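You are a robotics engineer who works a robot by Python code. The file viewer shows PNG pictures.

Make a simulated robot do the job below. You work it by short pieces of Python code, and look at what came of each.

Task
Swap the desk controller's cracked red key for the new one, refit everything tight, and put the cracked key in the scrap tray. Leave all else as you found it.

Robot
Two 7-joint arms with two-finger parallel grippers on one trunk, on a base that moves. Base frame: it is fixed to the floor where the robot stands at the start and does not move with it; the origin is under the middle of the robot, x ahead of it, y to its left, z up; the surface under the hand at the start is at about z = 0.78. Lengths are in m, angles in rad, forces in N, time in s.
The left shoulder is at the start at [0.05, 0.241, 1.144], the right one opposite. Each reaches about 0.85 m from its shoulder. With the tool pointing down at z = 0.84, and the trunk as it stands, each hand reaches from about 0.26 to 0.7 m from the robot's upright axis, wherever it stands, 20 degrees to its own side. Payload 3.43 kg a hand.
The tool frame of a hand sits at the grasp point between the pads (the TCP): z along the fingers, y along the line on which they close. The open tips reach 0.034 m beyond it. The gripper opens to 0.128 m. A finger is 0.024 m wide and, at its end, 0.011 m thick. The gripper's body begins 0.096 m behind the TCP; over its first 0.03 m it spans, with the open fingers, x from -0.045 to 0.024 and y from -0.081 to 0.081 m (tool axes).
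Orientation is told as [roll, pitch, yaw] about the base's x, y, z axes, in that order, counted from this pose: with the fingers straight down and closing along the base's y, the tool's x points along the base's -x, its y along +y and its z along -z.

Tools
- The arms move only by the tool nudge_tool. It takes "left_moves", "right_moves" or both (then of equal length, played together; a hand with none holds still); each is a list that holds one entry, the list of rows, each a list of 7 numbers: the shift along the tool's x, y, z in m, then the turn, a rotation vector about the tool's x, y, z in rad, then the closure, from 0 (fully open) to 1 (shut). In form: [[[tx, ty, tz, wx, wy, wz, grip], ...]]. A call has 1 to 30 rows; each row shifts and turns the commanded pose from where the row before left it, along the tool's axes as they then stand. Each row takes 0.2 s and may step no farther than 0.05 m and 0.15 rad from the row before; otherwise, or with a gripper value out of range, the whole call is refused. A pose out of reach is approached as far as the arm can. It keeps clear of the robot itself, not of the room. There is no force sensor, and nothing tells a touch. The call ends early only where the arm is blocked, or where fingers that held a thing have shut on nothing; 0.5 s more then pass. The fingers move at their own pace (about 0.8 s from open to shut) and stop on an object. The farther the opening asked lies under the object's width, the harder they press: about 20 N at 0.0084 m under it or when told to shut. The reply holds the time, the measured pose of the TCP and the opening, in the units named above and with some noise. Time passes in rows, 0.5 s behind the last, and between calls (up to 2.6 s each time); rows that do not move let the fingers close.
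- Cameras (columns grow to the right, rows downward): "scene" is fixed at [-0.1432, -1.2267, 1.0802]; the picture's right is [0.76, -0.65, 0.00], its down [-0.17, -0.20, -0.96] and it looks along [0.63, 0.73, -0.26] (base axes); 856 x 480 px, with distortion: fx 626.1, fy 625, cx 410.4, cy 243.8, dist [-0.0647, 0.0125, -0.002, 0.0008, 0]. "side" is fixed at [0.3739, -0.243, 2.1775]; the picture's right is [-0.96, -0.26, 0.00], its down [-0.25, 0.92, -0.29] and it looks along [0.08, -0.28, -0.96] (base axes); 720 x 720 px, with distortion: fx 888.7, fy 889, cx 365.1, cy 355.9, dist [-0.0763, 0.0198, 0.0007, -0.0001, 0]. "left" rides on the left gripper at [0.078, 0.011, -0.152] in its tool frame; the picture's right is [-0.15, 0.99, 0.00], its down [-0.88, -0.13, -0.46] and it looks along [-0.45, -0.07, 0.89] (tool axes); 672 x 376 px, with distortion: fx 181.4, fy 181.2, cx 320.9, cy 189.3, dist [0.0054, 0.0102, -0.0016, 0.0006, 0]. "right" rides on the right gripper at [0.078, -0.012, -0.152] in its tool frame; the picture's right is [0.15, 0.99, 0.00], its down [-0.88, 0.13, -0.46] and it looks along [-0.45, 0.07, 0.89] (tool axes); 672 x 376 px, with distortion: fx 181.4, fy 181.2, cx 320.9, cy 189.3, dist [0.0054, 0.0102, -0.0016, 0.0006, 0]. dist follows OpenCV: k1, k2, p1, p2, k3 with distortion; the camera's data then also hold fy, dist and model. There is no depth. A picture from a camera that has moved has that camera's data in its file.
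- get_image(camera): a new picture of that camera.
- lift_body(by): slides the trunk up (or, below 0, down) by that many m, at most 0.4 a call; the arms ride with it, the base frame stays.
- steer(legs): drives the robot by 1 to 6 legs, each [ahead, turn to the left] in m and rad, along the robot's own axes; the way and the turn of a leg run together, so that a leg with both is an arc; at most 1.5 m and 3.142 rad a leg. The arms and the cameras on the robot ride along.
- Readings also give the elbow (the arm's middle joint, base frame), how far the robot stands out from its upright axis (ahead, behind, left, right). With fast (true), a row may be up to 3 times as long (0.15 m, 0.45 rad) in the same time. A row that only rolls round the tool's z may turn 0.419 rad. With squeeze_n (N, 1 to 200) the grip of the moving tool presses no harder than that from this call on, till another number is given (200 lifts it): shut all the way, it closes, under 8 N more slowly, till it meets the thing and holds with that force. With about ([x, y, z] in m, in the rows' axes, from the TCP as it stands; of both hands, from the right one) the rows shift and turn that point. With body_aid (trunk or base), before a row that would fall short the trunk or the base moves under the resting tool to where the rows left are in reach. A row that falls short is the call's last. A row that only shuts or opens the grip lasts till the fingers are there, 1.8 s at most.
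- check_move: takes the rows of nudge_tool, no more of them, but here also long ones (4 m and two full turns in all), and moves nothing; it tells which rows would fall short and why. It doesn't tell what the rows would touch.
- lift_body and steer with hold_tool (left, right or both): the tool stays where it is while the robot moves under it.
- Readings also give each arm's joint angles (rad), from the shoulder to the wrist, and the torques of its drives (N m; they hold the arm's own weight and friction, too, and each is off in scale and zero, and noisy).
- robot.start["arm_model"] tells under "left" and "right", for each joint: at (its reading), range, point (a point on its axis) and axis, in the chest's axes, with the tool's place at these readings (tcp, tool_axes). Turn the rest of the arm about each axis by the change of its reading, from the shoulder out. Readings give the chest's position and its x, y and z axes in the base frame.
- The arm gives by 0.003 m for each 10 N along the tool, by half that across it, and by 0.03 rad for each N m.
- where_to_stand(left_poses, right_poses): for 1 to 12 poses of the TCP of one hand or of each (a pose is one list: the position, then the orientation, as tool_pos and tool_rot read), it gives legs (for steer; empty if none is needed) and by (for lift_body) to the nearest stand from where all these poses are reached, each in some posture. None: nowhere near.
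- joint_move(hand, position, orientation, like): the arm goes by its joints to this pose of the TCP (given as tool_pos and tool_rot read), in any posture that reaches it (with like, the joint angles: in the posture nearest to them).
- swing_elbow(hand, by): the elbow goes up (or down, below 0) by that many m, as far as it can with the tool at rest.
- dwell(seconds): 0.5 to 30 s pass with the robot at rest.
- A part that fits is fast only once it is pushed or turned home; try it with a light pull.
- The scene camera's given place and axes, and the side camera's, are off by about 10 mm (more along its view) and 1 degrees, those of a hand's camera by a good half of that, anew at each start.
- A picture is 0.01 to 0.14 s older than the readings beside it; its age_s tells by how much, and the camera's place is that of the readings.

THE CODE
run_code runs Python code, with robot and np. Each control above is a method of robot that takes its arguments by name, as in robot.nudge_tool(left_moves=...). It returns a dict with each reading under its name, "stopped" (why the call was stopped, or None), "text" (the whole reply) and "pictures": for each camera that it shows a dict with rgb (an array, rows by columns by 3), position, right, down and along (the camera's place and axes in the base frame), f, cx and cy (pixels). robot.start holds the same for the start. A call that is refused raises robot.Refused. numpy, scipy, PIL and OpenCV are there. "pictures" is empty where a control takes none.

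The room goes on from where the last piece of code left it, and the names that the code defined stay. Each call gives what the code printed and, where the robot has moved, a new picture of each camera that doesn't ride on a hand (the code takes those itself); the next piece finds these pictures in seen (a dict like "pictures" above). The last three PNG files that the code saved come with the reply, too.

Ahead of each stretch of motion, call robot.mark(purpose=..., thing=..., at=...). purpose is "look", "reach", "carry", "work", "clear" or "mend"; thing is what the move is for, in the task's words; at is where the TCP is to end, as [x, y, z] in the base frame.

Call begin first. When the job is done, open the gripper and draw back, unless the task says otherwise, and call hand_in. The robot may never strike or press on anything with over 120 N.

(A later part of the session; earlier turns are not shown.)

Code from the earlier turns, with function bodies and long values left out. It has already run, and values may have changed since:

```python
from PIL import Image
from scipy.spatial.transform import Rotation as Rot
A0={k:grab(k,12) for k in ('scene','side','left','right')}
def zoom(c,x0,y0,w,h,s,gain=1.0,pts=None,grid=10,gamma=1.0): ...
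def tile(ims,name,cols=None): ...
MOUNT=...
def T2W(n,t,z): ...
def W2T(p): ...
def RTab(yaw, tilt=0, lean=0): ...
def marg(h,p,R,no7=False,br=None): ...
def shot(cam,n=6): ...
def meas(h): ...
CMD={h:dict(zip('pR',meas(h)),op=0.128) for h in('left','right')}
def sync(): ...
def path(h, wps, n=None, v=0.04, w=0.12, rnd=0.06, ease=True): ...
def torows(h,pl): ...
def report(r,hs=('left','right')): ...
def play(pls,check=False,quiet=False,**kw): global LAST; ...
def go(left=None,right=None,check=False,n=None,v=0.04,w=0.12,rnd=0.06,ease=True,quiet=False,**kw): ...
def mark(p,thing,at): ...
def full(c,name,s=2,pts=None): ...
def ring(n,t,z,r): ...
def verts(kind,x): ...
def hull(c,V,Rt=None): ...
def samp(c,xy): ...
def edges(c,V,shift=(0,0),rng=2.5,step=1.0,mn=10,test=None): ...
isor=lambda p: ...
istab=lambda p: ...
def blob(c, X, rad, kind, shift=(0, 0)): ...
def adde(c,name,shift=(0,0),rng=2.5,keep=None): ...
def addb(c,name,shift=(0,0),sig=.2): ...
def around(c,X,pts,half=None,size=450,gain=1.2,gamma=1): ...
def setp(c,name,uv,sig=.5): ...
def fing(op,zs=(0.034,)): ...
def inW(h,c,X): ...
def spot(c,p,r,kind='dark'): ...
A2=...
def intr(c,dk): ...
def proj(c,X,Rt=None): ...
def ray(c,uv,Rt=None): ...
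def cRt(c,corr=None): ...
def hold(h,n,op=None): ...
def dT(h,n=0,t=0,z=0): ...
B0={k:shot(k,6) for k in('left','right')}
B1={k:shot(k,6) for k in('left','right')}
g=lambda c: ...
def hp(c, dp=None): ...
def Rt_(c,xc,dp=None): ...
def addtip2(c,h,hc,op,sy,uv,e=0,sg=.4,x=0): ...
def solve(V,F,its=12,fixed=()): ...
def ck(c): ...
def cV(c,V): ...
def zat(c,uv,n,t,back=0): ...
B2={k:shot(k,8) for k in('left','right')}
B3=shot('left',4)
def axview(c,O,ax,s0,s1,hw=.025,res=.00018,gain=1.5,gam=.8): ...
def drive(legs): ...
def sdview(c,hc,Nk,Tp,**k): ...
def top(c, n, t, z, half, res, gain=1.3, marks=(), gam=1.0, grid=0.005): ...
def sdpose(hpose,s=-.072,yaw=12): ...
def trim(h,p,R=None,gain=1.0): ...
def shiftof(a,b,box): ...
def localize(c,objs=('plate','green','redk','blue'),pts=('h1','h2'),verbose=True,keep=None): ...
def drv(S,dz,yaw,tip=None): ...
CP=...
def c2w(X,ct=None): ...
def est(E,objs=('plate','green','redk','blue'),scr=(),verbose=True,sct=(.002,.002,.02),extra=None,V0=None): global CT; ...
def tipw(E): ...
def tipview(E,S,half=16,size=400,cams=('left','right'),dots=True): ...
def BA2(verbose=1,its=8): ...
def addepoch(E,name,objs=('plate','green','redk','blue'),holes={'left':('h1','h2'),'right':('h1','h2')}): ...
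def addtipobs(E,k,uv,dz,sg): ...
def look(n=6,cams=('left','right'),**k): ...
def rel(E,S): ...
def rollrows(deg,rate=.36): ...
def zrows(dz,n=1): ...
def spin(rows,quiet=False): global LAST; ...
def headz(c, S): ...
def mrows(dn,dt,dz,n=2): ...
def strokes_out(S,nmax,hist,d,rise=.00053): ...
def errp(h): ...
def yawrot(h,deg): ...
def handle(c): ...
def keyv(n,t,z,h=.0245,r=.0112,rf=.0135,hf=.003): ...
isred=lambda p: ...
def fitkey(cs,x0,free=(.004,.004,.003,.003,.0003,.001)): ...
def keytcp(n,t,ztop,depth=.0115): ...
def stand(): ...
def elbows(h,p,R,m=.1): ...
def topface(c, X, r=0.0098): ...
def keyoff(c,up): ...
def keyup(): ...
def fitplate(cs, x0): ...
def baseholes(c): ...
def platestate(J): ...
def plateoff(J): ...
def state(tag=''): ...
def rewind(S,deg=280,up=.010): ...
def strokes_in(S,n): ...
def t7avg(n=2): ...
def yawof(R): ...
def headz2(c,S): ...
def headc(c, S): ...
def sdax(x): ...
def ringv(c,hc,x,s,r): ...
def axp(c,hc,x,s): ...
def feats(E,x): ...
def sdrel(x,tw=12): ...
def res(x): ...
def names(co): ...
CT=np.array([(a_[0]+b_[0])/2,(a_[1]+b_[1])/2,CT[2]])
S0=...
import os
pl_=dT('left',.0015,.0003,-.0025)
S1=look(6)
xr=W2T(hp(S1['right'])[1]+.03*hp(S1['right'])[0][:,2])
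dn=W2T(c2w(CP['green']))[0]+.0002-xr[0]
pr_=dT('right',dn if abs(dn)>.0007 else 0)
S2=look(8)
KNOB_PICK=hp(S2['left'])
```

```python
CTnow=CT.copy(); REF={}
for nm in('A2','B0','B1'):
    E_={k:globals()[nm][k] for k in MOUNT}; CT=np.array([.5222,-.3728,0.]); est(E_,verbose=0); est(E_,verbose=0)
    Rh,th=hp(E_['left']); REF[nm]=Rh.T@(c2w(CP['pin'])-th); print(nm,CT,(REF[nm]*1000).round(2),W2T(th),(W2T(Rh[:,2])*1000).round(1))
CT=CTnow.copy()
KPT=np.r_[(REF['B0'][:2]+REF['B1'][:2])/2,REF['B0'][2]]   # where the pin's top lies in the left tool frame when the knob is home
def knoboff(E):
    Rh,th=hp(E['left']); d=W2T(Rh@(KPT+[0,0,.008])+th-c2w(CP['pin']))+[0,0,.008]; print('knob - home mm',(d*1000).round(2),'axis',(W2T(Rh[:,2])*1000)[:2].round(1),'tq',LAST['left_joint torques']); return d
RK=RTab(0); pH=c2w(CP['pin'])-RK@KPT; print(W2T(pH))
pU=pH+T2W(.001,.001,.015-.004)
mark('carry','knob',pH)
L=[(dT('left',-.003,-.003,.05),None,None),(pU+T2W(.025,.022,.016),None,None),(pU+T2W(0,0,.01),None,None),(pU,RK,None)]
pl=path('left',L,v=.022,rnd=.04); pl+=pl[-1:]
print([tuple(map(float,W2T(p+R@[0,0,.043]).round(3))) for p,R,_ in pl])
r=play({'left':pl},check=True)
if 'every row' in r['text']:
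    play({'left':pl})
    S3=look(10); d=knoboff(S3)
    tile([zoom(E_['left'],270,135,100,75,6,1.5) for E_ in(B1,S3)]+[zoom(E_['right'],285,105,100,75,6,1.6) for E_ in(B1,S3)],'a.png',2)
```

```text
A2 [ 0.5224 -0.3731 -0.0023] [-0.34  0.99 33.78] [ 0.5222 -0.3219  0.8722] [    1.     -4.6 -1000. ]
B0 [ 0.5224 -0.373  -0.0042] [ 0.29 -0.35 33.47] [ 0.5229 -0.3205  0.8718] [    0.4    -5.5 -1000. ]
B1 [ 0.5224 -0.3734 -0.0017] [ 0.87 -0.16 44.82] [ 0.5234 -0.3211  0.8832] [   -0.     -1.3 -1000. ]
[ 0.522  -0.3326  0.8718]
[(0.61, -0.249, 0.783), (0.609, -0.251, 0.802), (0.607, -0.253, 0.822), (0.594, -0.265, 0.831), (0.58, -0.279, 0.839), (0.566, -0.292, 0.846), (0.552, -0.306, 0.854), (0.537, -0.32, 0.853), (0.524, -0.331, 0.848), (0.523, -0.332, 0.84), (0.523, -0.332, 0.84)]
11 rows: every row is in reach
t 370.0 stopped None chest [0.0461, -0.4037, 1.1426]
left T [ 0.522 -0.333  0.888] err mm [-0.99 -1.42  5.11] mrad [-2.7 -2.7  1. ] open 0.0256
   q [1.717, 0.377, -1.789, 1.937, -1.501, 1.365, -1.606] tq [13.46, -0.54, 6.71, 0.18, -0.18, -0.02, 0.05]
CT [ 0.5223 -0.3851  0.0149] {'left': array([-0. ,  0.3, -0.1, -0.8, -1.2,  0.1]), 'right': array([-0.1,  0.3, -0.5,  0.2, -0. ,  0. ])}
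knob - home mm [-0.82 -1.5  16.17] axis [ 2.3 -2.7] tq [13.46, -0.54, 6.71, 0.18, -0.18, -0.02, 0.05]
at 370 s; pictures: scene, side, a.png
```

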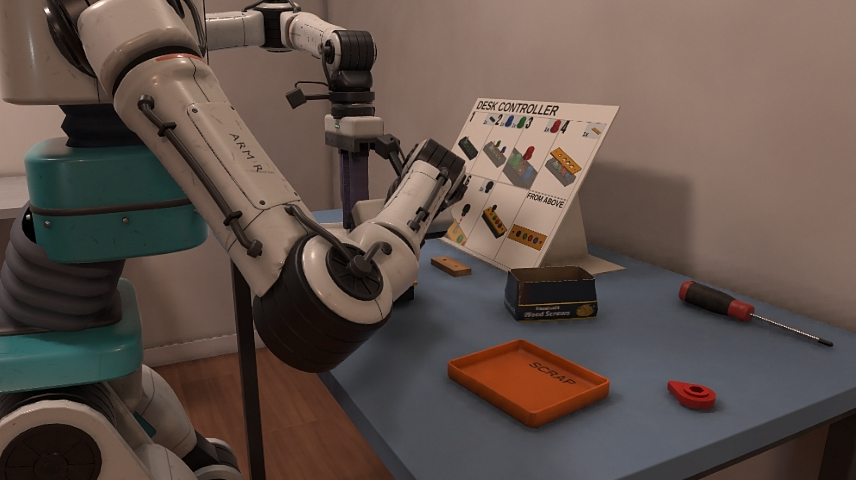

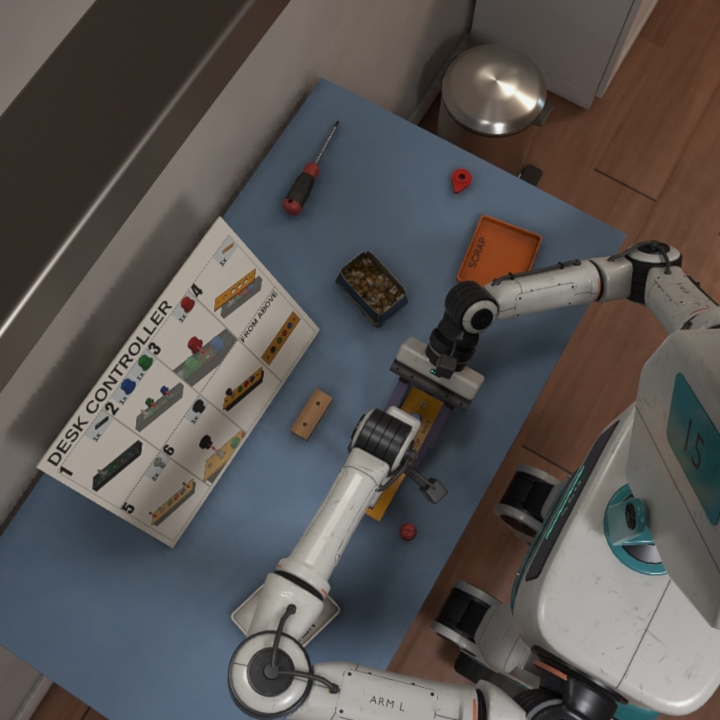

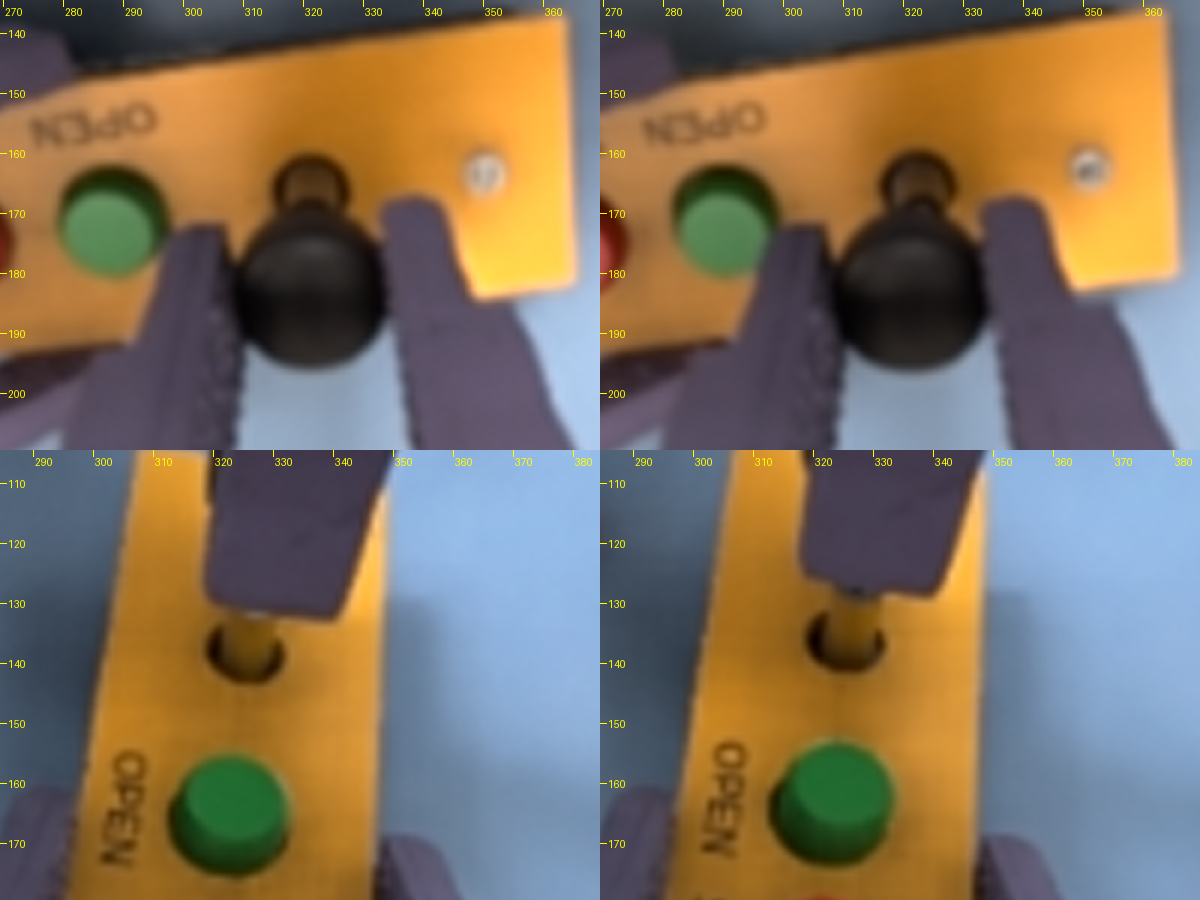

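```python
pl=path('left',[(dT('left',.0009,.0015,-.0042),None,None)],n=2); pl+=pl[-1:]
play({'left':pl},quiet=True)
S4=look(10); d=knoboff(S4)
tile([zoom(E_['left'],300,150,44,33,13,2) for E_ in(B1,S4)]+[zoom(E_['right'],305,118,44,33,13,1.8) for E_ in(B1,S4)],'a.png',2)
```

```text
CT [ 0.5227 -0.3852  0.0134] {'left': array([-0.1,  0.2,  0.3, -1.2, -0.5,  0.8]), 'right': array([-0.2,  0.7, -0.8,  0.5, -0. , -0.3])}
knob - home mm [ 0.54  0.81 11.58] axis [ 1.7 -4.4] tq [12.47, -0.87, 6.36, -0.38, -0.25, -0.04, 0.08]
at 371 s; pictures: scene, side, a.png
```

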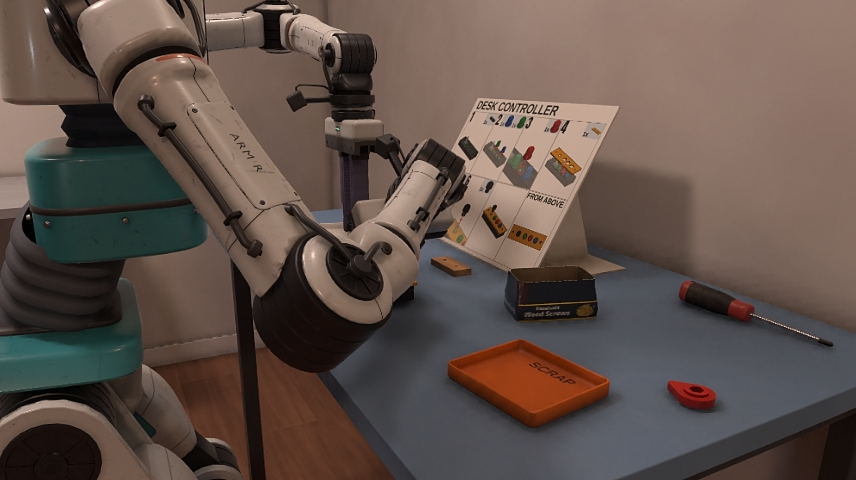

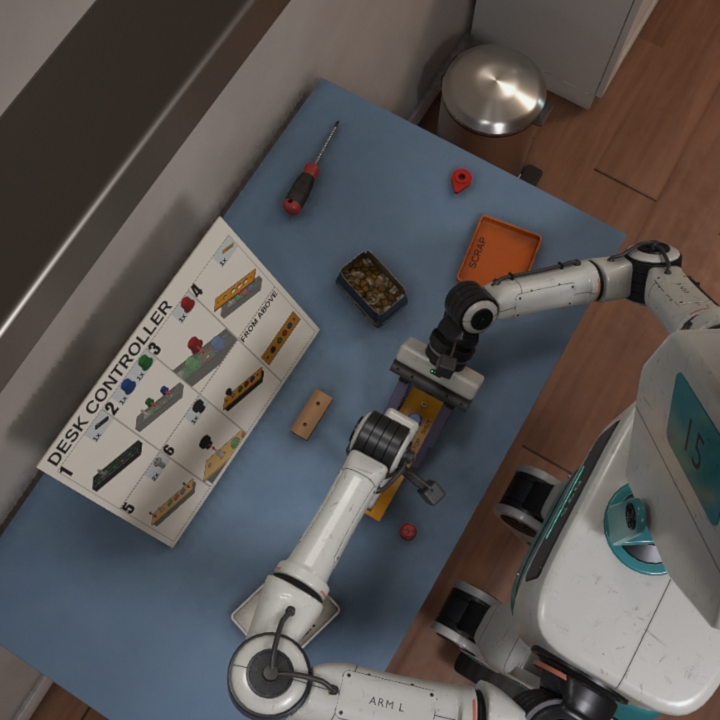

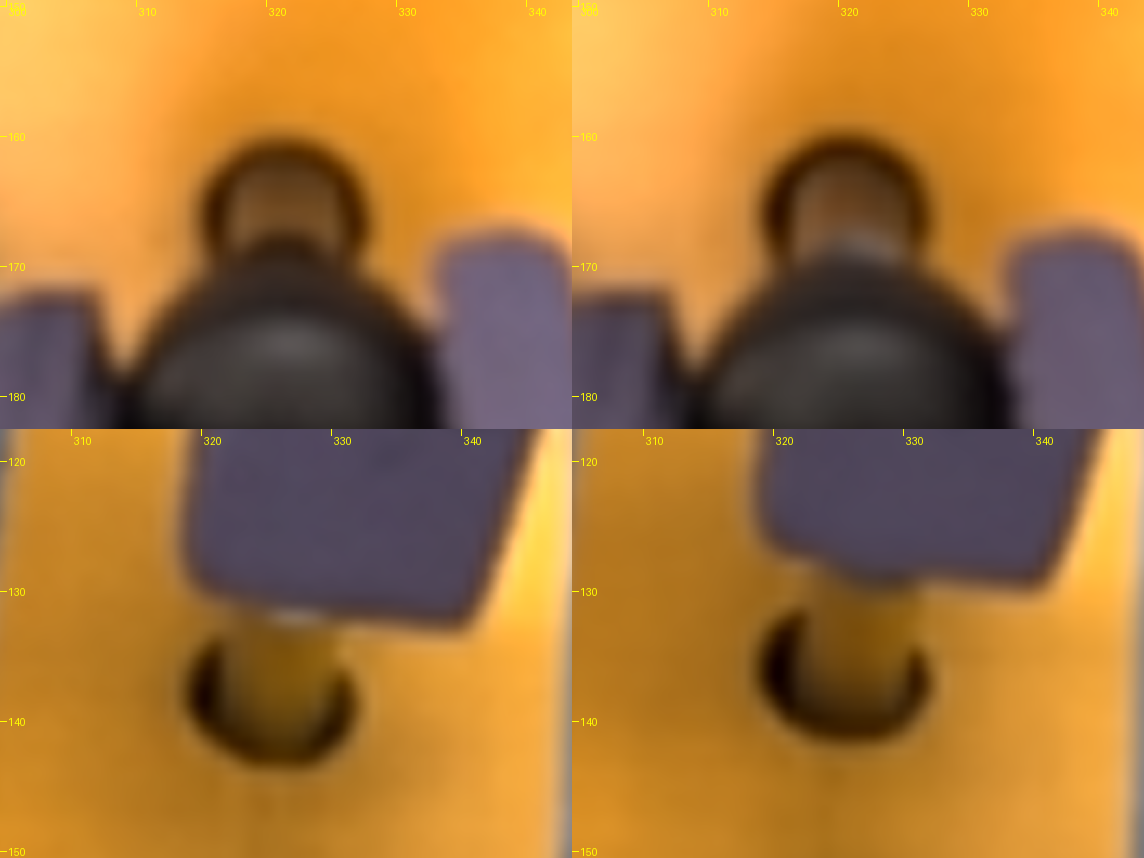

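```python
mark('work','knob',pH)
pl=path('left',[(dT('left',-.0002,-.0005,-.002),None,None),(dT('left',-.0002,-.0005,-.0095),None,None)],n=4,rnd=0); pl+=pl[-1:]
play({'left':pl})
S5=look(10); d=knoboff(S5)
tile([zoom(E_['left'],290,150,64,52,9,2) for E_ in(B0,S5)]+[zoom(E_['right'],295,115,64,52,9,1.8) for E_ in(B0,S5)],'a.png',2)
```

```text
t 371.9 stopped None chest [0.0461, -0.4038, 1.1426]
left T [ 0.524  -0.3325  0.8733] err mm [ 0.31 -1.92  4.14] mrad [-3.4 -0.3  2. ] open 0.0256
   q [1.691, 0.379, -1.81, 1.93, -1.532, 1.346, -1.611] tq [12.6, -1.05, 6.78, 0.1, -0.22, -0.03, 0.11]
CT [ 0.5225 -0.3853  0.0141] {'left': array([ 0.5, -0.1, -0. , -0.4,  0. ,  0.6]), 'right': array([-0.2,  0.4, -0.2,  0.3, -0.2, -0.2])}
knob - home mm [1.23 0.4  2.02] axis [ 0.4 -3. ] tq [12.6, -1.05, 6.78, 0.1, -0.22, -0.03, 0.11]
at 372 s; pictures: scene, side, a.png
```

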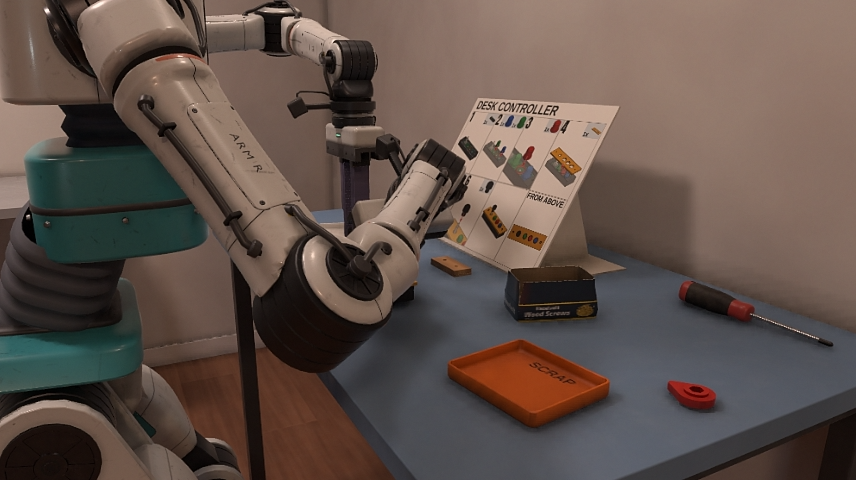

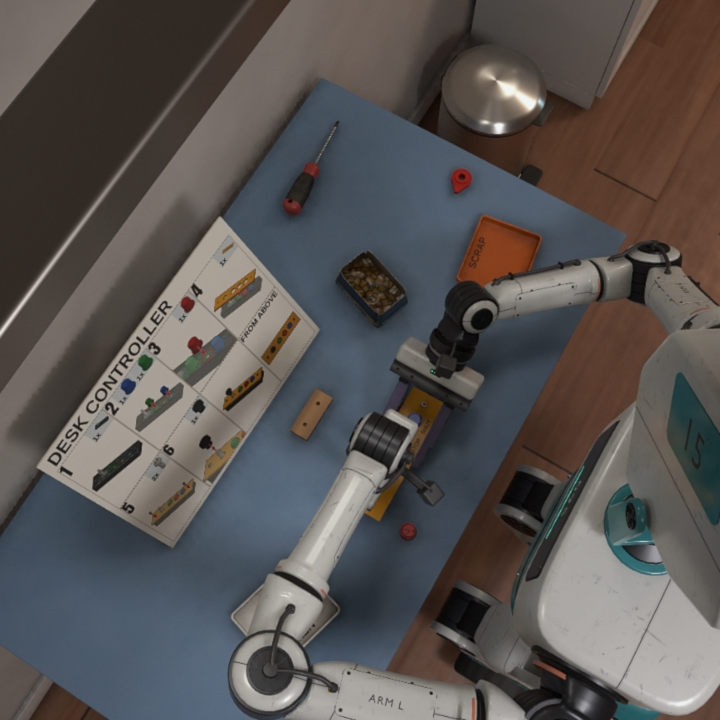

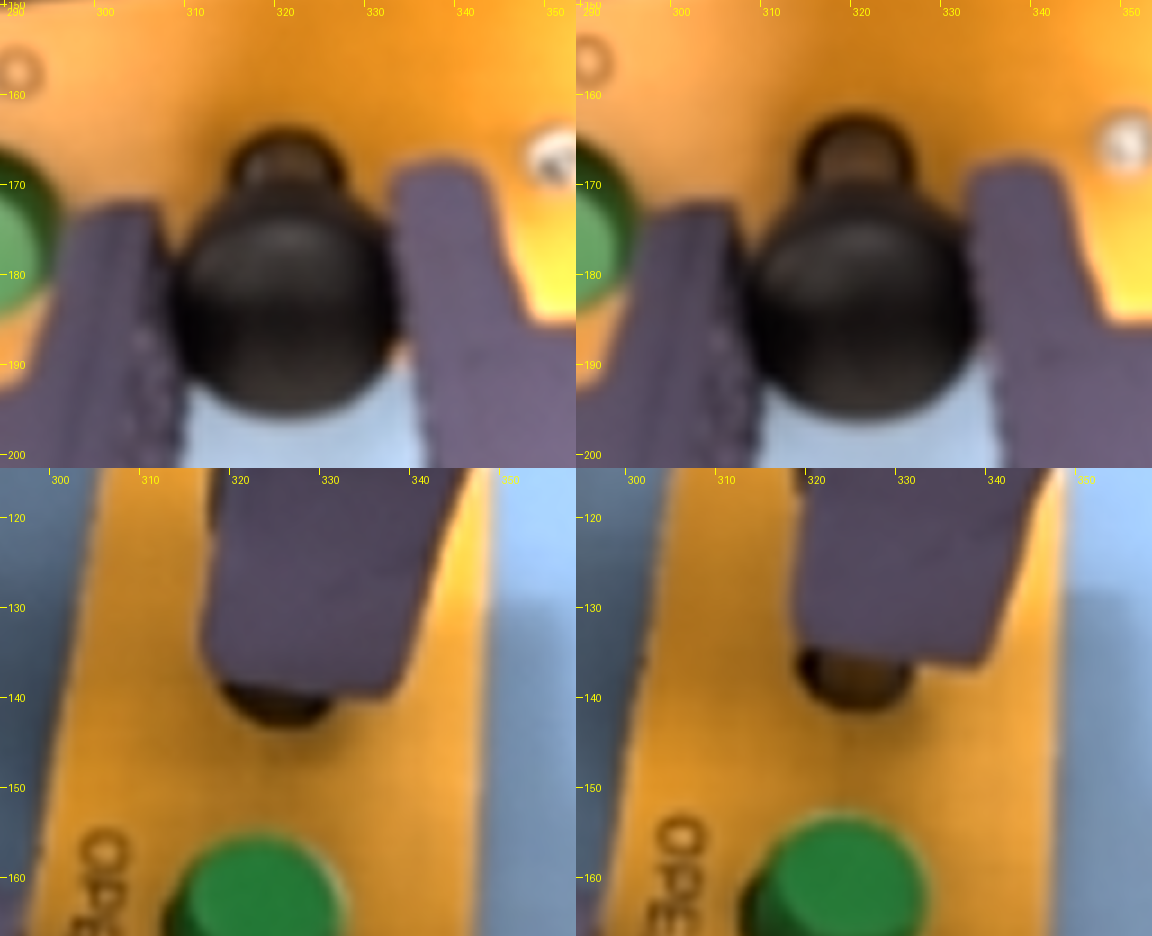

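```python
pl=path('left',[(dT('left',-.0004,0,-.0085),None,None)],n=4,rnd=0); pl+=pl[-1:]
play({'left':pl})
S6=look(10); d=knoboff(S6); print(LAST['left_tool_pos'])
tile([zoom(E_['left'],290,150,64,52,9,2) for E_ in(B0,S6)]+[zoom(E_['right'],295,115,64,52,9,1.8) for E_ in(B0,S6)],'a.png',2)
```

```text
t 372.9 stopped None chest [0.0456, -0.4035, 1.1427]
left T [ 0.5237 -0.3316  0.8709] err mm [ 0.46 -1.   10.25] mrad [-1.8 -1.9  1.8] open 0.0256
   q [1.684, 0.375, -1.813, 1.927, -1.541, 1.342, -1.609] tq [10.45, -1.78, 4.36, -0.1, -0.4, -0.39, 0.13]
CT [ 0.5224 -0.385   0.0111] {'left': array([ 0.4,  0.6, -0.7, -0.8, -0.8, -0.4]), 'right': array([ 0. ,  0.3,  0.8, -1.1,  0.7, -0. ])}
knob - home mm [ 0.53  0.25 -1.31] axis [ 1.3 -1.3] tq [10.45, -1.78, 4.36, -0.1, -0.4, -0.39, 0.13]
[0.4195, -0.4551, 0.8706]
at 373 s; pictures: scene, side, a.png
```

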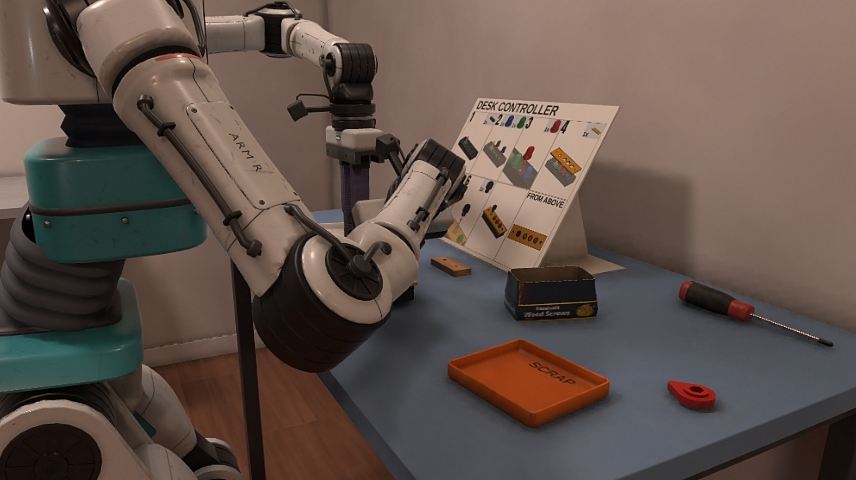

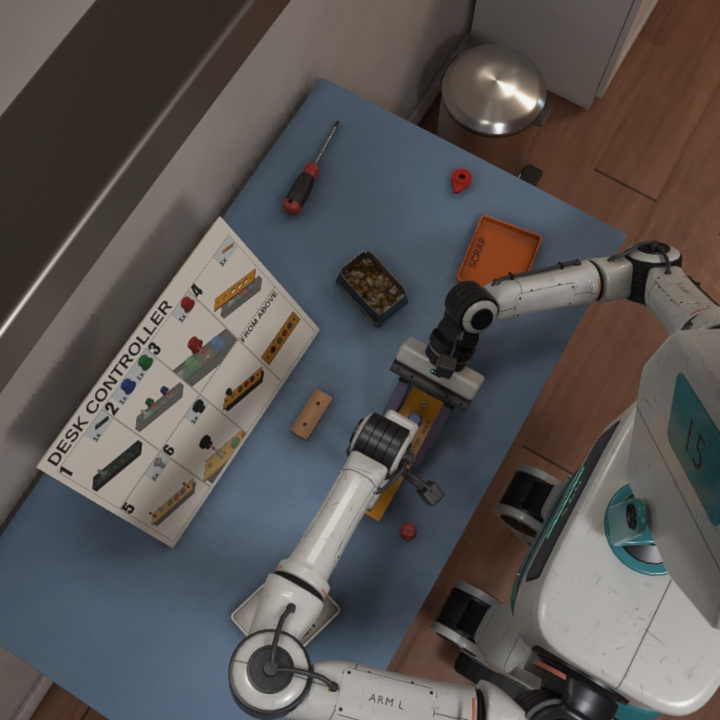

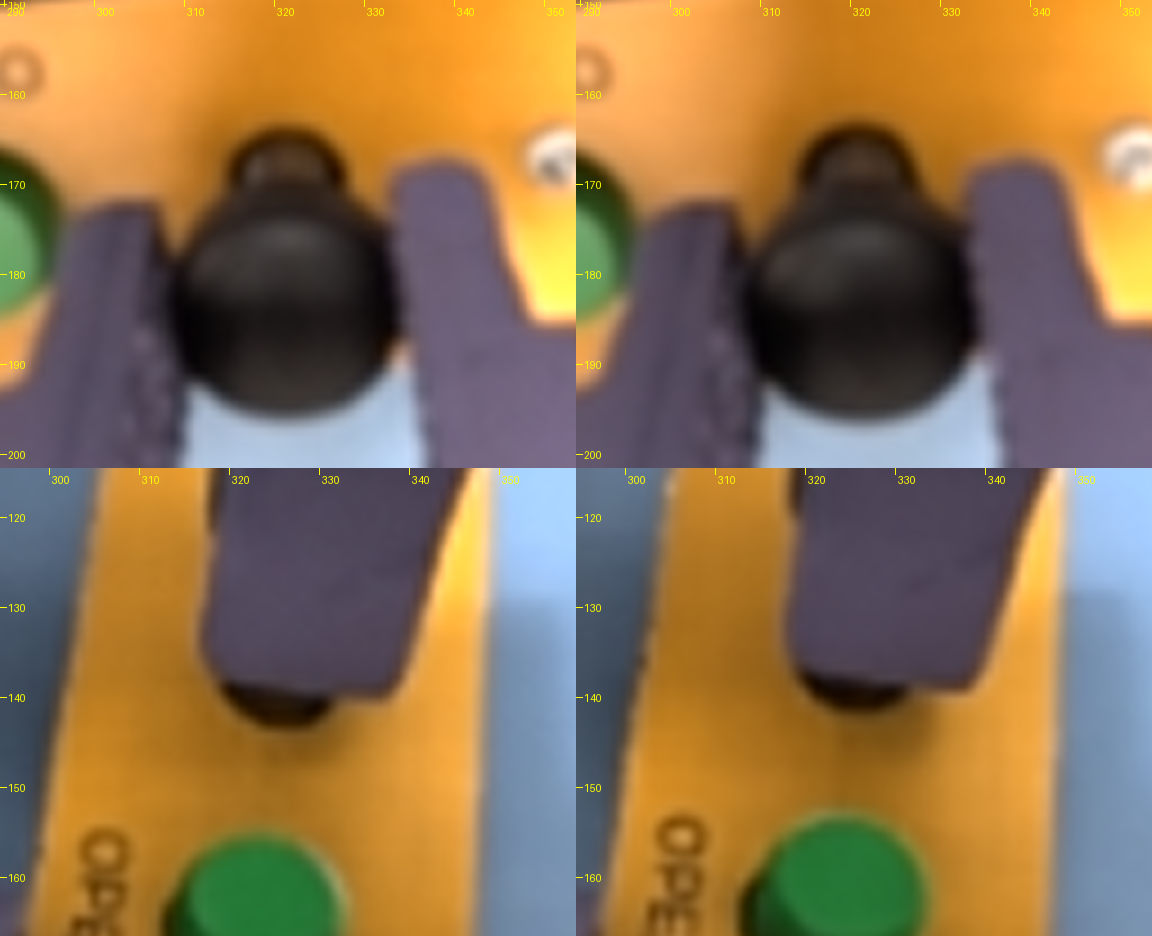

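```python
play({'left':[(dT('left',0,0,-.0018),CMD['left']['R'],.012),(dT('left',0,0,-.0035),CMD['left']['R'],.012)]})
S7=look(8); d=knoboff(S7)
pl=path('left',[(dT('left',0,0,.0035+.0095),None,None)],n=5,rnd=0); pl+=pl[-1:]
play({'left':pl}); report(LAST,['right'])
S8=look(10); d=knoboff(S8)
tile([zoom(E_['left'],290,150,64,52,8,2) for E_ in(S6,S7,S8)]+[zoom(E_['right'],295,115,64,52,8,1.8) for E_ in(S6,S7,S8)],'a.png',3)
```

```text
t 373.5 stopped None chest [0.0448, -0.4033, 1.1433]
left T [ 0.5237 -0.3316  0.8709] err mm [ 0.47 -0.99 13.8 ] mrad [-1.5 -2.7  1.7] open 0.0256
   q [1.682, 0.375, -1.813, 1.925, -1.543, 1.342, -1.609] tq [7.87, -2.1, 2.61, -0.76, -0.7, -0.72, 0.1]
CT [ 0.5225 -0.385   0.0109] {'left': array([ 0.4,  0.5, -0.7, -0.8, -0.9, -0.3]), 'right': array([-0. ,  0.3,  0.7, -1. ,  0.8, -0.2])}
knob - home mm [ 0.51  0.25 -1.22] axis [ 2.2 -1. ] tq [7.87, -2.1, 2.61, -0.76, -0.7, -0.72, 0.1]
t 374.8 stopped None chest [0.0467, -0.4033, 1.1434]
left T [ 0.5242 -0.3305  0.8764] err mm [0.93 0.05 6.25] mrad [-5.6 -2.8  0.1] open 0.0256
   q [1.693, 0.386, -1.805, 1.936, -1.532, 1.349, -1.611] tq [13.0, -0.34, 6.68, 0.35, -0.07, 0.34, 0.05]
t 374.8 stopped None chest [0.0467, -0.4033, 1.1434]
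right T [ 0.5229 -0.4093  0.8272] err mm [5.29 0.67 0.18] mrad [-1.7  6.4 -0.3] open 0.0578
   q [0.426, 0.672, -0.716, 1.997, 1.395, -1.161, 2.351] tq [8.39, 2.63, 5.2, 4.24, 0.37, 0.63, 0.09]
CT [ 0.5226 -0.3841  0.0126] {'left': array([ 0.7,  0.7, -0.2, -1.1, -0.4, -0.7]), 'right': array([-0.2,  0.3, -0.4,  0. , -0.7, -0.1])}
knob - home mm [0.65 0.77 3.82] axis [ 2.  -4.9] tq [13.0, -0.34, 6.68, 0.35, -0.07, 0.34, 0.05]
at 375 s; pictures: scene, side, a.png
```

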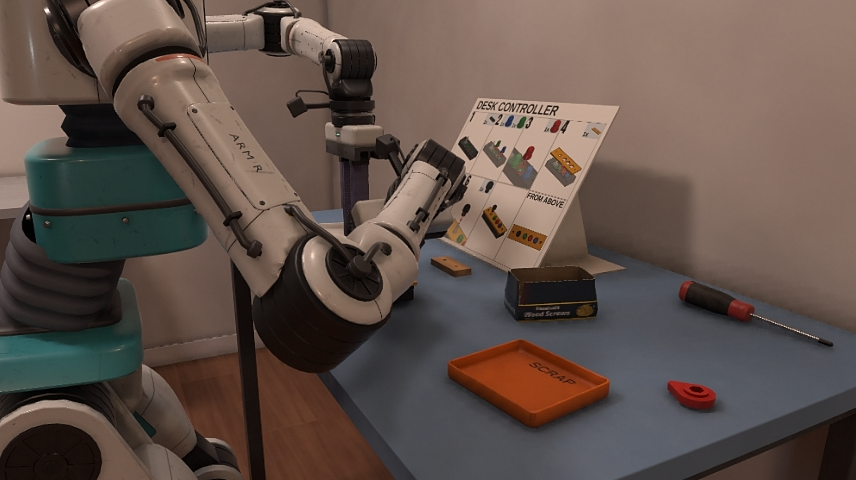

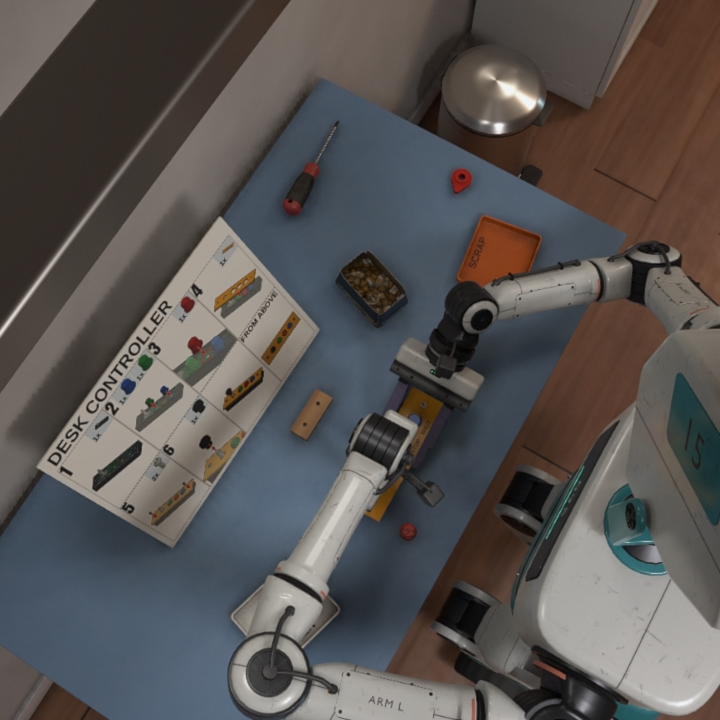

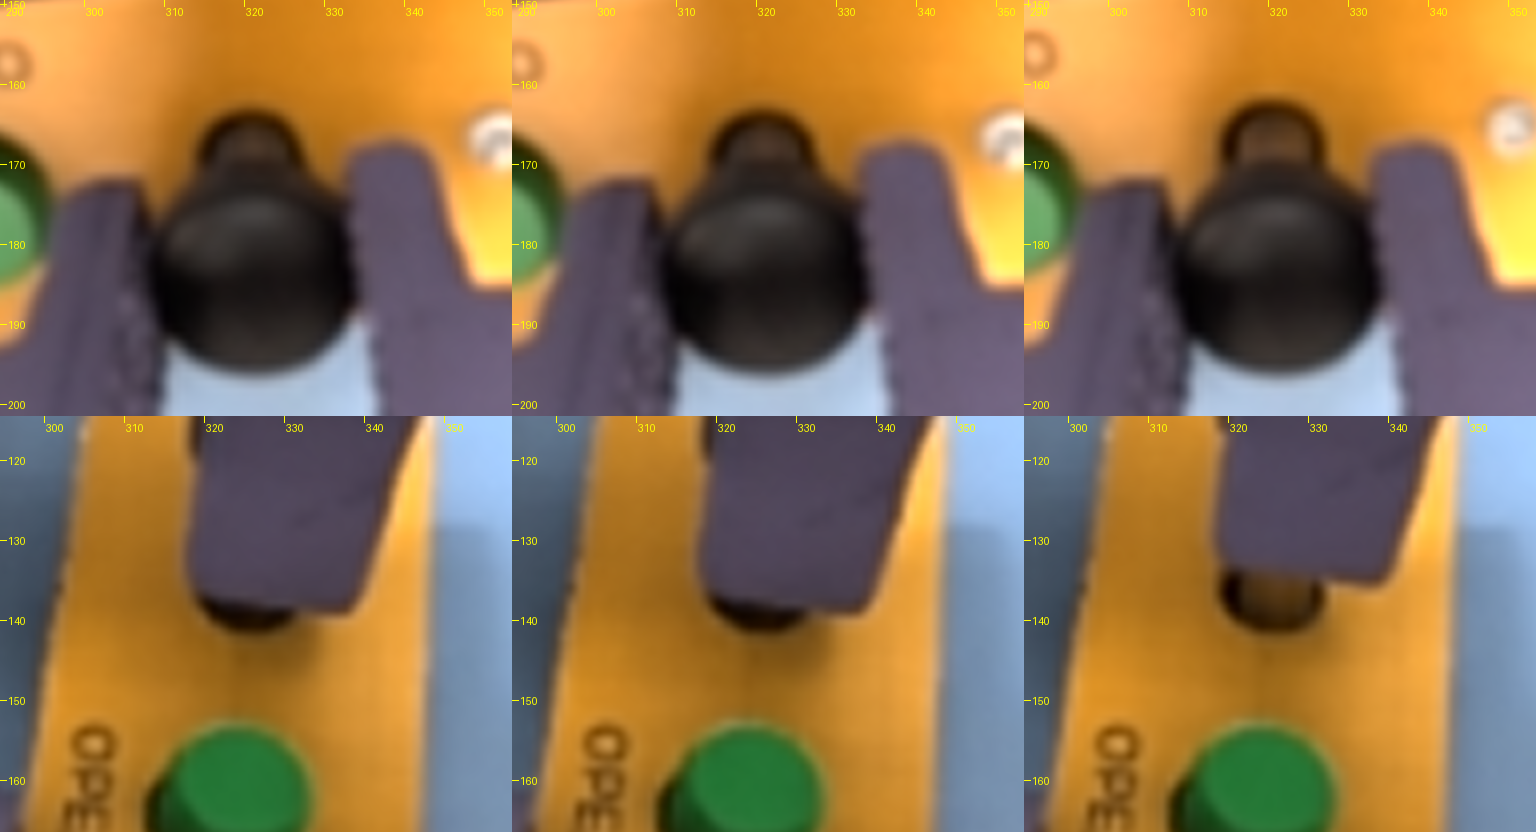

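```python
am=robot.start['arm_model']['left']; print(type(am), am if not isinstance(am,dict) else {k:(v if k!='joints' else v[:2]) for k,v in am.items()})
```

```text
<class 'dict'> {'at': [1.82404, 0.14259, -1.45997, 1.43152, -1.33919, 1.74707, -1.81741], 'range': [[-1.15192, 2.96706], [-0.40143, 2.56563], [-2.56563, 2.56563], [0.03491, 2.51327], [-2.86234, 2.86234], [-2.00713, 2.00713], [-3.00197, 3.00197]], 'point': [[0.05, 0.1768, 0.0], [0.05, 0.2412, 0.0], [0.1391, 0.2544, 0.0231], [0.3493, 0.2655, 0.0797], [0.3911, 0.1794, 0.1011], [0.4402, -0.0153, 0.1369], [0.4402, -0.0153, 0.0819]], 'axis': [[0.0, -1.0, 0.0], [-0.2505, 0.0, 0.9681], [-0.9583, -0.1421, -0.2479], [0.2641, -0.1094, -0.9583], [-0.241, 0.9545, -0.1754], [0.9696, 0.2447, -0.0002], [0.0002, 0.0001, 1.0]], 'slides': [False, False, False, False, False, False, False], 'tcp': [0.4402, -0.0153, -0.0991], 'tool_axes': [[-1.0, -0.0006, 0.0002], [-0.0006, 1.0, -0.0001], [-0.0002, -0.0001, -1.0]]}
at 375 s; pictures: none, as the robot has not moved
```

```python
def jac(h,q):
    m=robot.start['arm_model'][h]; Rr=np.eye(3); tt=np.zeros(3); P_=[];A_=[]
    for a0,p0,ax,qi in zip(m['at'],m['point'],m['axis'],q):
        p=Rr@np.array(p0)+tt; a=Rr@np.array(ax); P_.append(p);A_.append(a); D=Rot.from_rotvec(a*(qi-a0)).as_matrix(); Rr=D@Rr; tt=D@(tt-p)+p
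    e=Rr@np.array(m['tcp'])+tt; return np.array([np.cross(a,e-p) for a,p in zip(A_,P_)]),e
Jk,e_=jac('left',LAST['left_joint angles']); print(Jk.round(3),e_)
TQ0=np.mean([[13.46,-0.54,6.71,0.18,-0.18,-0.02,0.05],[12.47,-0.87,6.36,-0.38,-0.25,-0.04,0.08],[12.6,-1.05,6.78,0.1,-0.22,-0.03,0.11]],0)
SG=np.array([.45,.35,.25,.25,.06,.06,.04])
def force(tq): return np.linalg.lstsq(Jk/SG[:,None],(np.array(tq)-TQ0)/SG,rcond=None)[0].round(1)
for tq in([10.45,-1.78,4.36,-0.1,-0.4,-0.39,0.13],[7.87,-2.1,2.61,-0.76,-0.7,-0.72,0.1],[13.0,-0.34,6.68,0.35,-0.07,0.34,0.05]): print(force(tq))
print(np.sqrt(np.diag(np.linalg.inv((Jk/SG[:,None]).T@(Jk/SG[:,None])))))
tile([zoom(A0['side'],130,380,140,160,6,1.5),zoom(S8['right'],430,0,242,200,4,1.4)],'a.png')
```

```text
[[ 0.268  0.     0.324]
 [ 0.194  0.289  0.024]
 [ 0.079 -0.283  0.301]
 [-0.351 -0.021 -0.016]
 [-0.23  -0.009 -0.   ]
 [-0.009  0.236 -0.001]
 [-0.     0.    -0.   ]] [ 0.3745  0.0461 -0.268 ]
[ 0.8 -1.6 -8.9]
[  2.3  -3.  -16.9]
[-0.8  1.6  1.7]
[0.2429 0.2469 0.7418]
at 375 s; pictures: a.png
```

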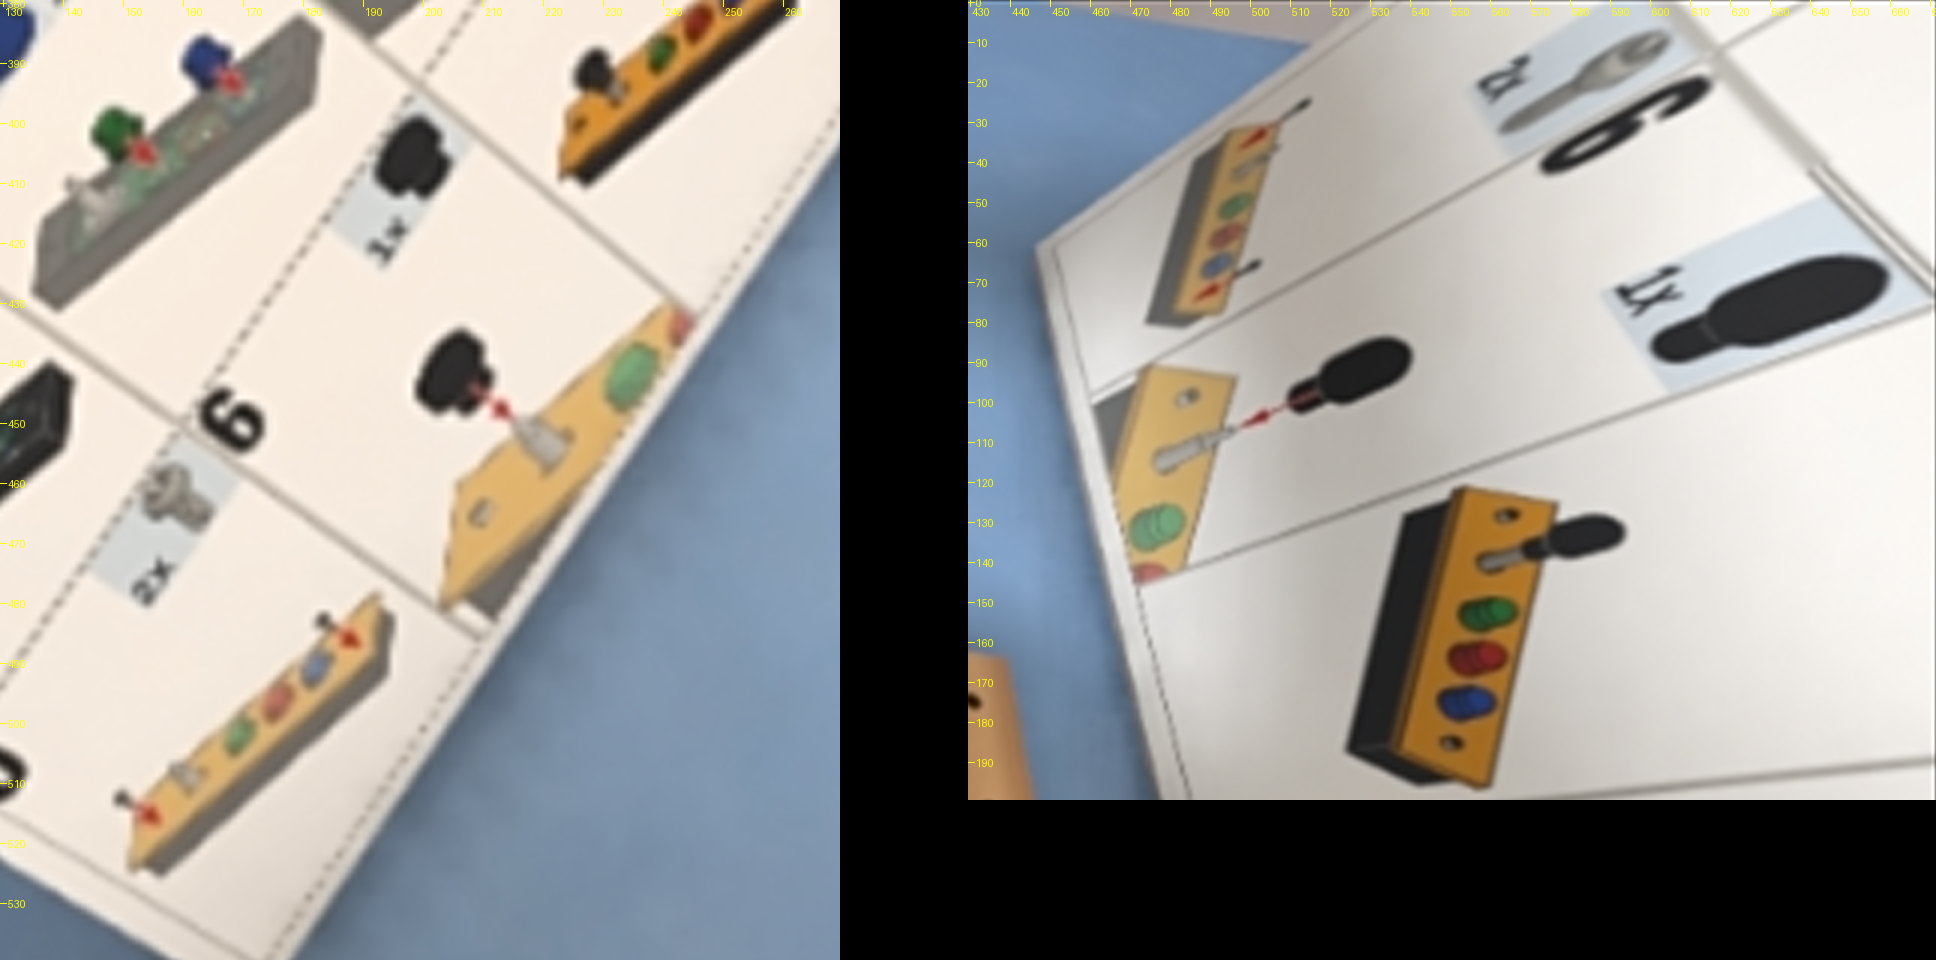

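```python
mark('work','knob',pH)
pl=path('left',[(dT('left',0,-.0003,.009),None,None)],n=3,rnd=0); pl+=pl[-1:]
play({'left':pl})
S9=look(10); d=knoboff(S9); print(force(LAST['left_joint torques']))
e=d[:2]-[.0006,.0003]
if np.hypot(*e)<.0015:
    k=.7 if np.hypot(*e)>.0005 else 0
    pl=path('left',[(dT('left',-k*e[0],-k*e[1],-.002),None,None),(dT('left',-k*e[0],-k*e[1],-.0125),None,None)],n=4,rnd=0); pl+=pl[-1:]
    play({'left':pl})
    S10=look(10); d=knoboff(S10); print(force(LAST['left_joint torques']))
```

```text
t 375.8 stopped None chest [0.0467, -0.4033, 1.1434]
left T [ 0.5234 -0.331   0.8858] err mm [ 0.12 -0.08  6.65] mrad [-4.2 -1.7  0.8] open 0.0256
   q [1.709, 0.386, -1.789, 1.937, -1.51, 1.367, -1.613] tq [13.03, -0.75, 6.79, -0.28, -0.04, 0.11, 0.06]
CT [ 0.5226 -0.3847  0.0117] {'left': array([ 0.4,  0.3, -0.1, -0.7, -0.3, -0.1]), 'right': array([-0.3,  0.3, -0.4,  0. , -0.7, -0.3])}
knob - home mm [ 0.24  0.89 13.83] axis [ 1.3 -3.8] tq [13.03, -0.75, 6.79, -0.28, -0.04, 0.11, 0.06]
[-0.6  0.6  1.3]
t 377.0 stopped None chest [0.047, -0.4036, 1.1435]
left T [ 0.5246 -0.331   0.8737] err mm [1.11 0.26 7.08] mrad [-4.7 -2.   2.1] open 0.0256
   q [1.696, 0.375, -1.819, 1.929, -1.531, 1.337, -1.611] tq [12.86, -0.52, 6.62, 0.24, -0.14, 0.0, 0.09]
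CT [ 0.5228 -0.385   0.0128] {'left': array([ 0.4,  0.8, -0.5, -1. , -1.3, -0.4]), 'right': array([-0.2,  0.2, -0.4, -0. , -0.4,  0.1])}
knob - home mm [0.94 0.24 1.44] axis [ 1.2 -4.3] tq [12.86, -0.52, 6.62, 0.24, -0.14, 0.0, 0.09]
[-0.4  0.2  0.3]
at 377 s; pictures: scene, side
```

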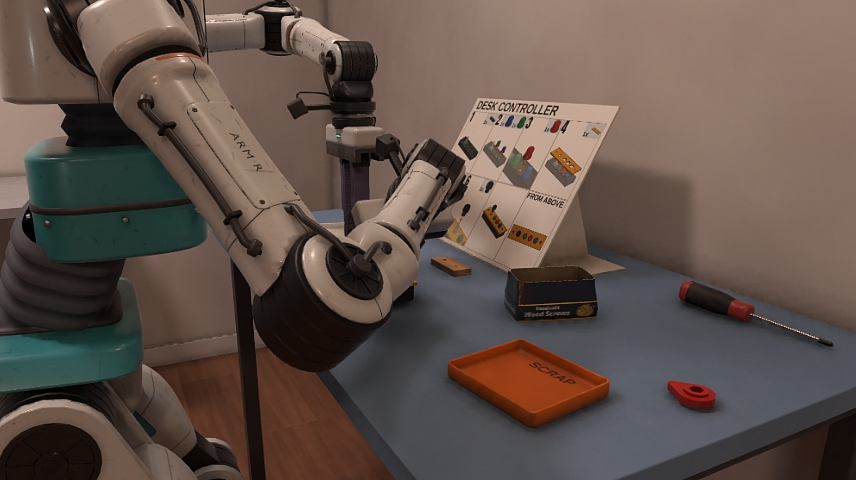

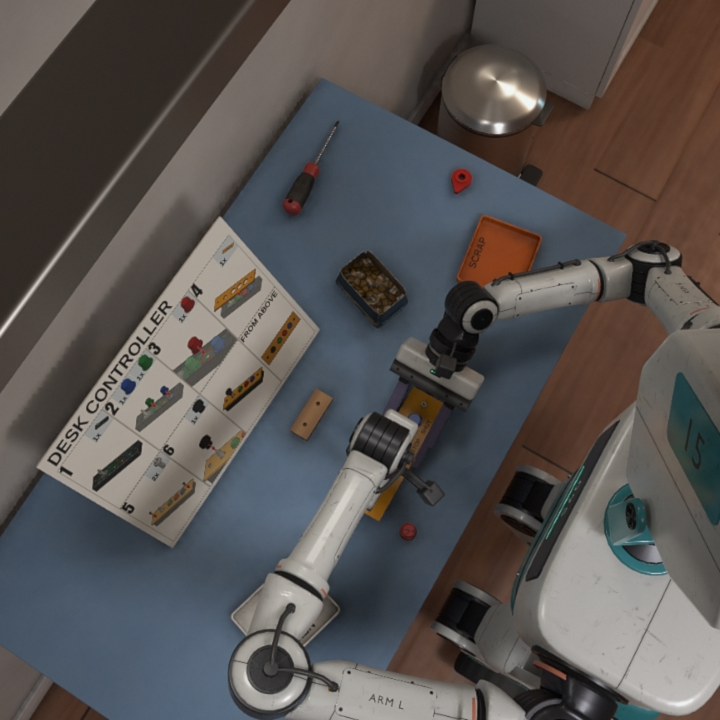

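```python
def edge(E):
    c=E['right']; I=c['rgbf'][128:146,333:337].mean(1); f=(I[:,0]-I[:,2])/(I[:,0]+I[:,2]+5); th=(f.min()+f.max())/2; i=np.argmax(f>th); return round(128+i-1+(th-f[i-1])/(f[i]-f[i-1]),2)
def kstate(tag):
    E=look(8,verbose=0); p,_=meas('left'); F=force(LAST['left_joint torques']); print(tag,'z %.4f err %.1f'%(p[2],(p[2]-CMD['left']['p'][2])*1000),'F',F,'edge',edge(E),end=' '); d=knoboff(E); return E,F,d
print([edge(E_) for E_ in(S5,S6,S7,S8,S10)])
pl=path('left',[(dT('left',-.0004,0,-.0148),None,None)],n=5,rnd=0); pl+=pl[-1:]
play({'left':pl},quiet=True); S11,F,d=kstate('press')
pl=path('left',[(dT('left',0,0,.0105),None,None)],n=4,rnd=0)
play({'left':pl},quiet=True); S12,F,d=kstate('eased')
```

```text
[np.float64(136.17), np.float64(138.96), np.float64(138.96), np.float64(135.16), np.float64(137.1)]
press z 0.8681 err 16.2 F [  2.2  -4.8 -22.3] edge 140.86 knob - home mm [ 0.9   0.36 -4.35] axis [ 4.6 -2.6] tq [6.02, -2.69, 1.49, -0.66, -0.67, -1.12, 0.08]
eased z 0.8680 err 5.7 F [-1.4 -1.2  3.6] edge 140.88 knob - home mm [ 0.89  0.4  -4.43] axis [ 3.1 -2. ] tq [13.31, -1.89, 8.04, 0.07, 0.13, -0.28, 0.04]
at 379 s; pictures: scene, side
```

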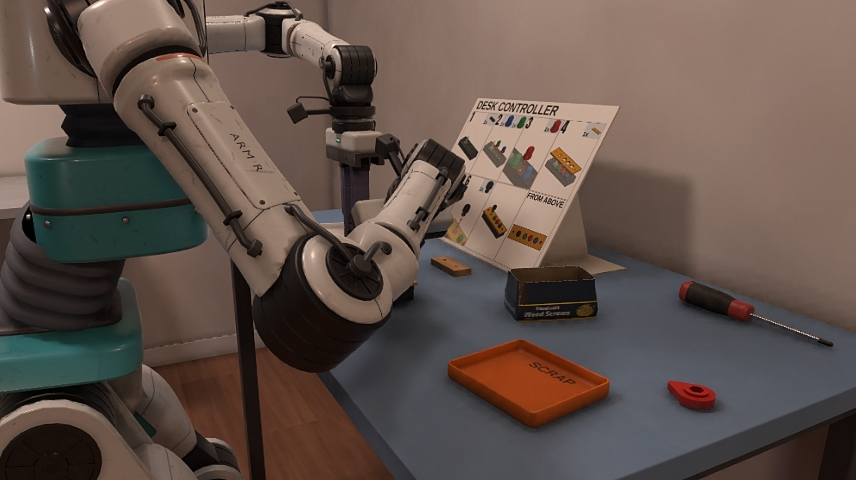

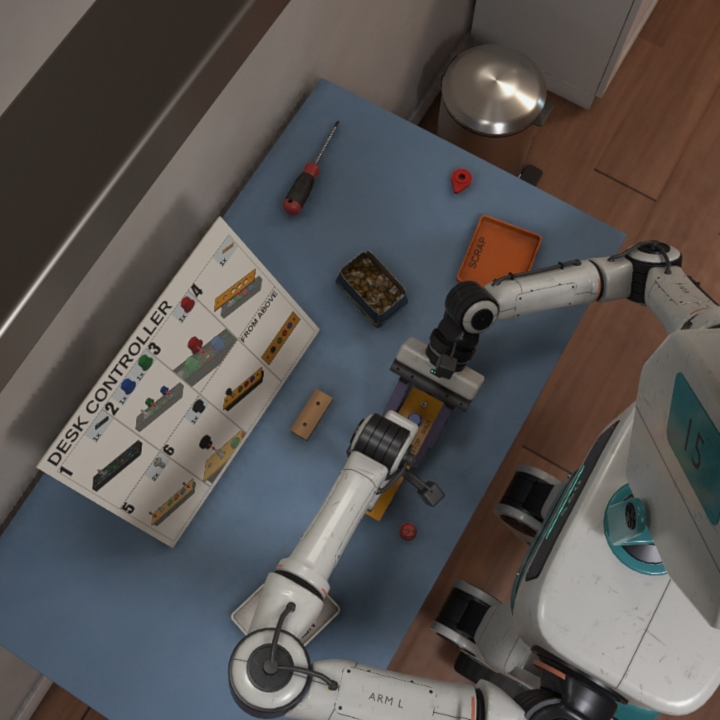

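```python
def kedge(c):
    I=c['rgbf'][190:204,319:324].mean((1,2)); th=(I[:3].mean()+I[-3:].mean())/2; i=np.argmax(I>th); return round(190+i-1+(th-I[i-1])/(I[i]-I[i-1]),2)
print([kedge(E_['left']) for E_ in(B0,B1,B2,S2,S5,S6,S7,S8,S10,S11,S12)])
tile([zoom(E_['left'],290,150,64,52,7,2) for E_ in(B0,S7,S11,S12)]+[zoom(E_['right'],295,115,64,52,7,1.8) for E_ in(B0,S7,S11,S12)],'a.png',4)
```

```text
[np.float64(196.12), np.float64(196.11), np.float64(196.49), np.float64(196.81), np.float64(196.4), np.float64(196.4), np.float64(196.4), np.float64(196.41), np.float64(196.4), np.float64(197.81), np.float64(197.91)]
at 379 s; pictures: a.png
```

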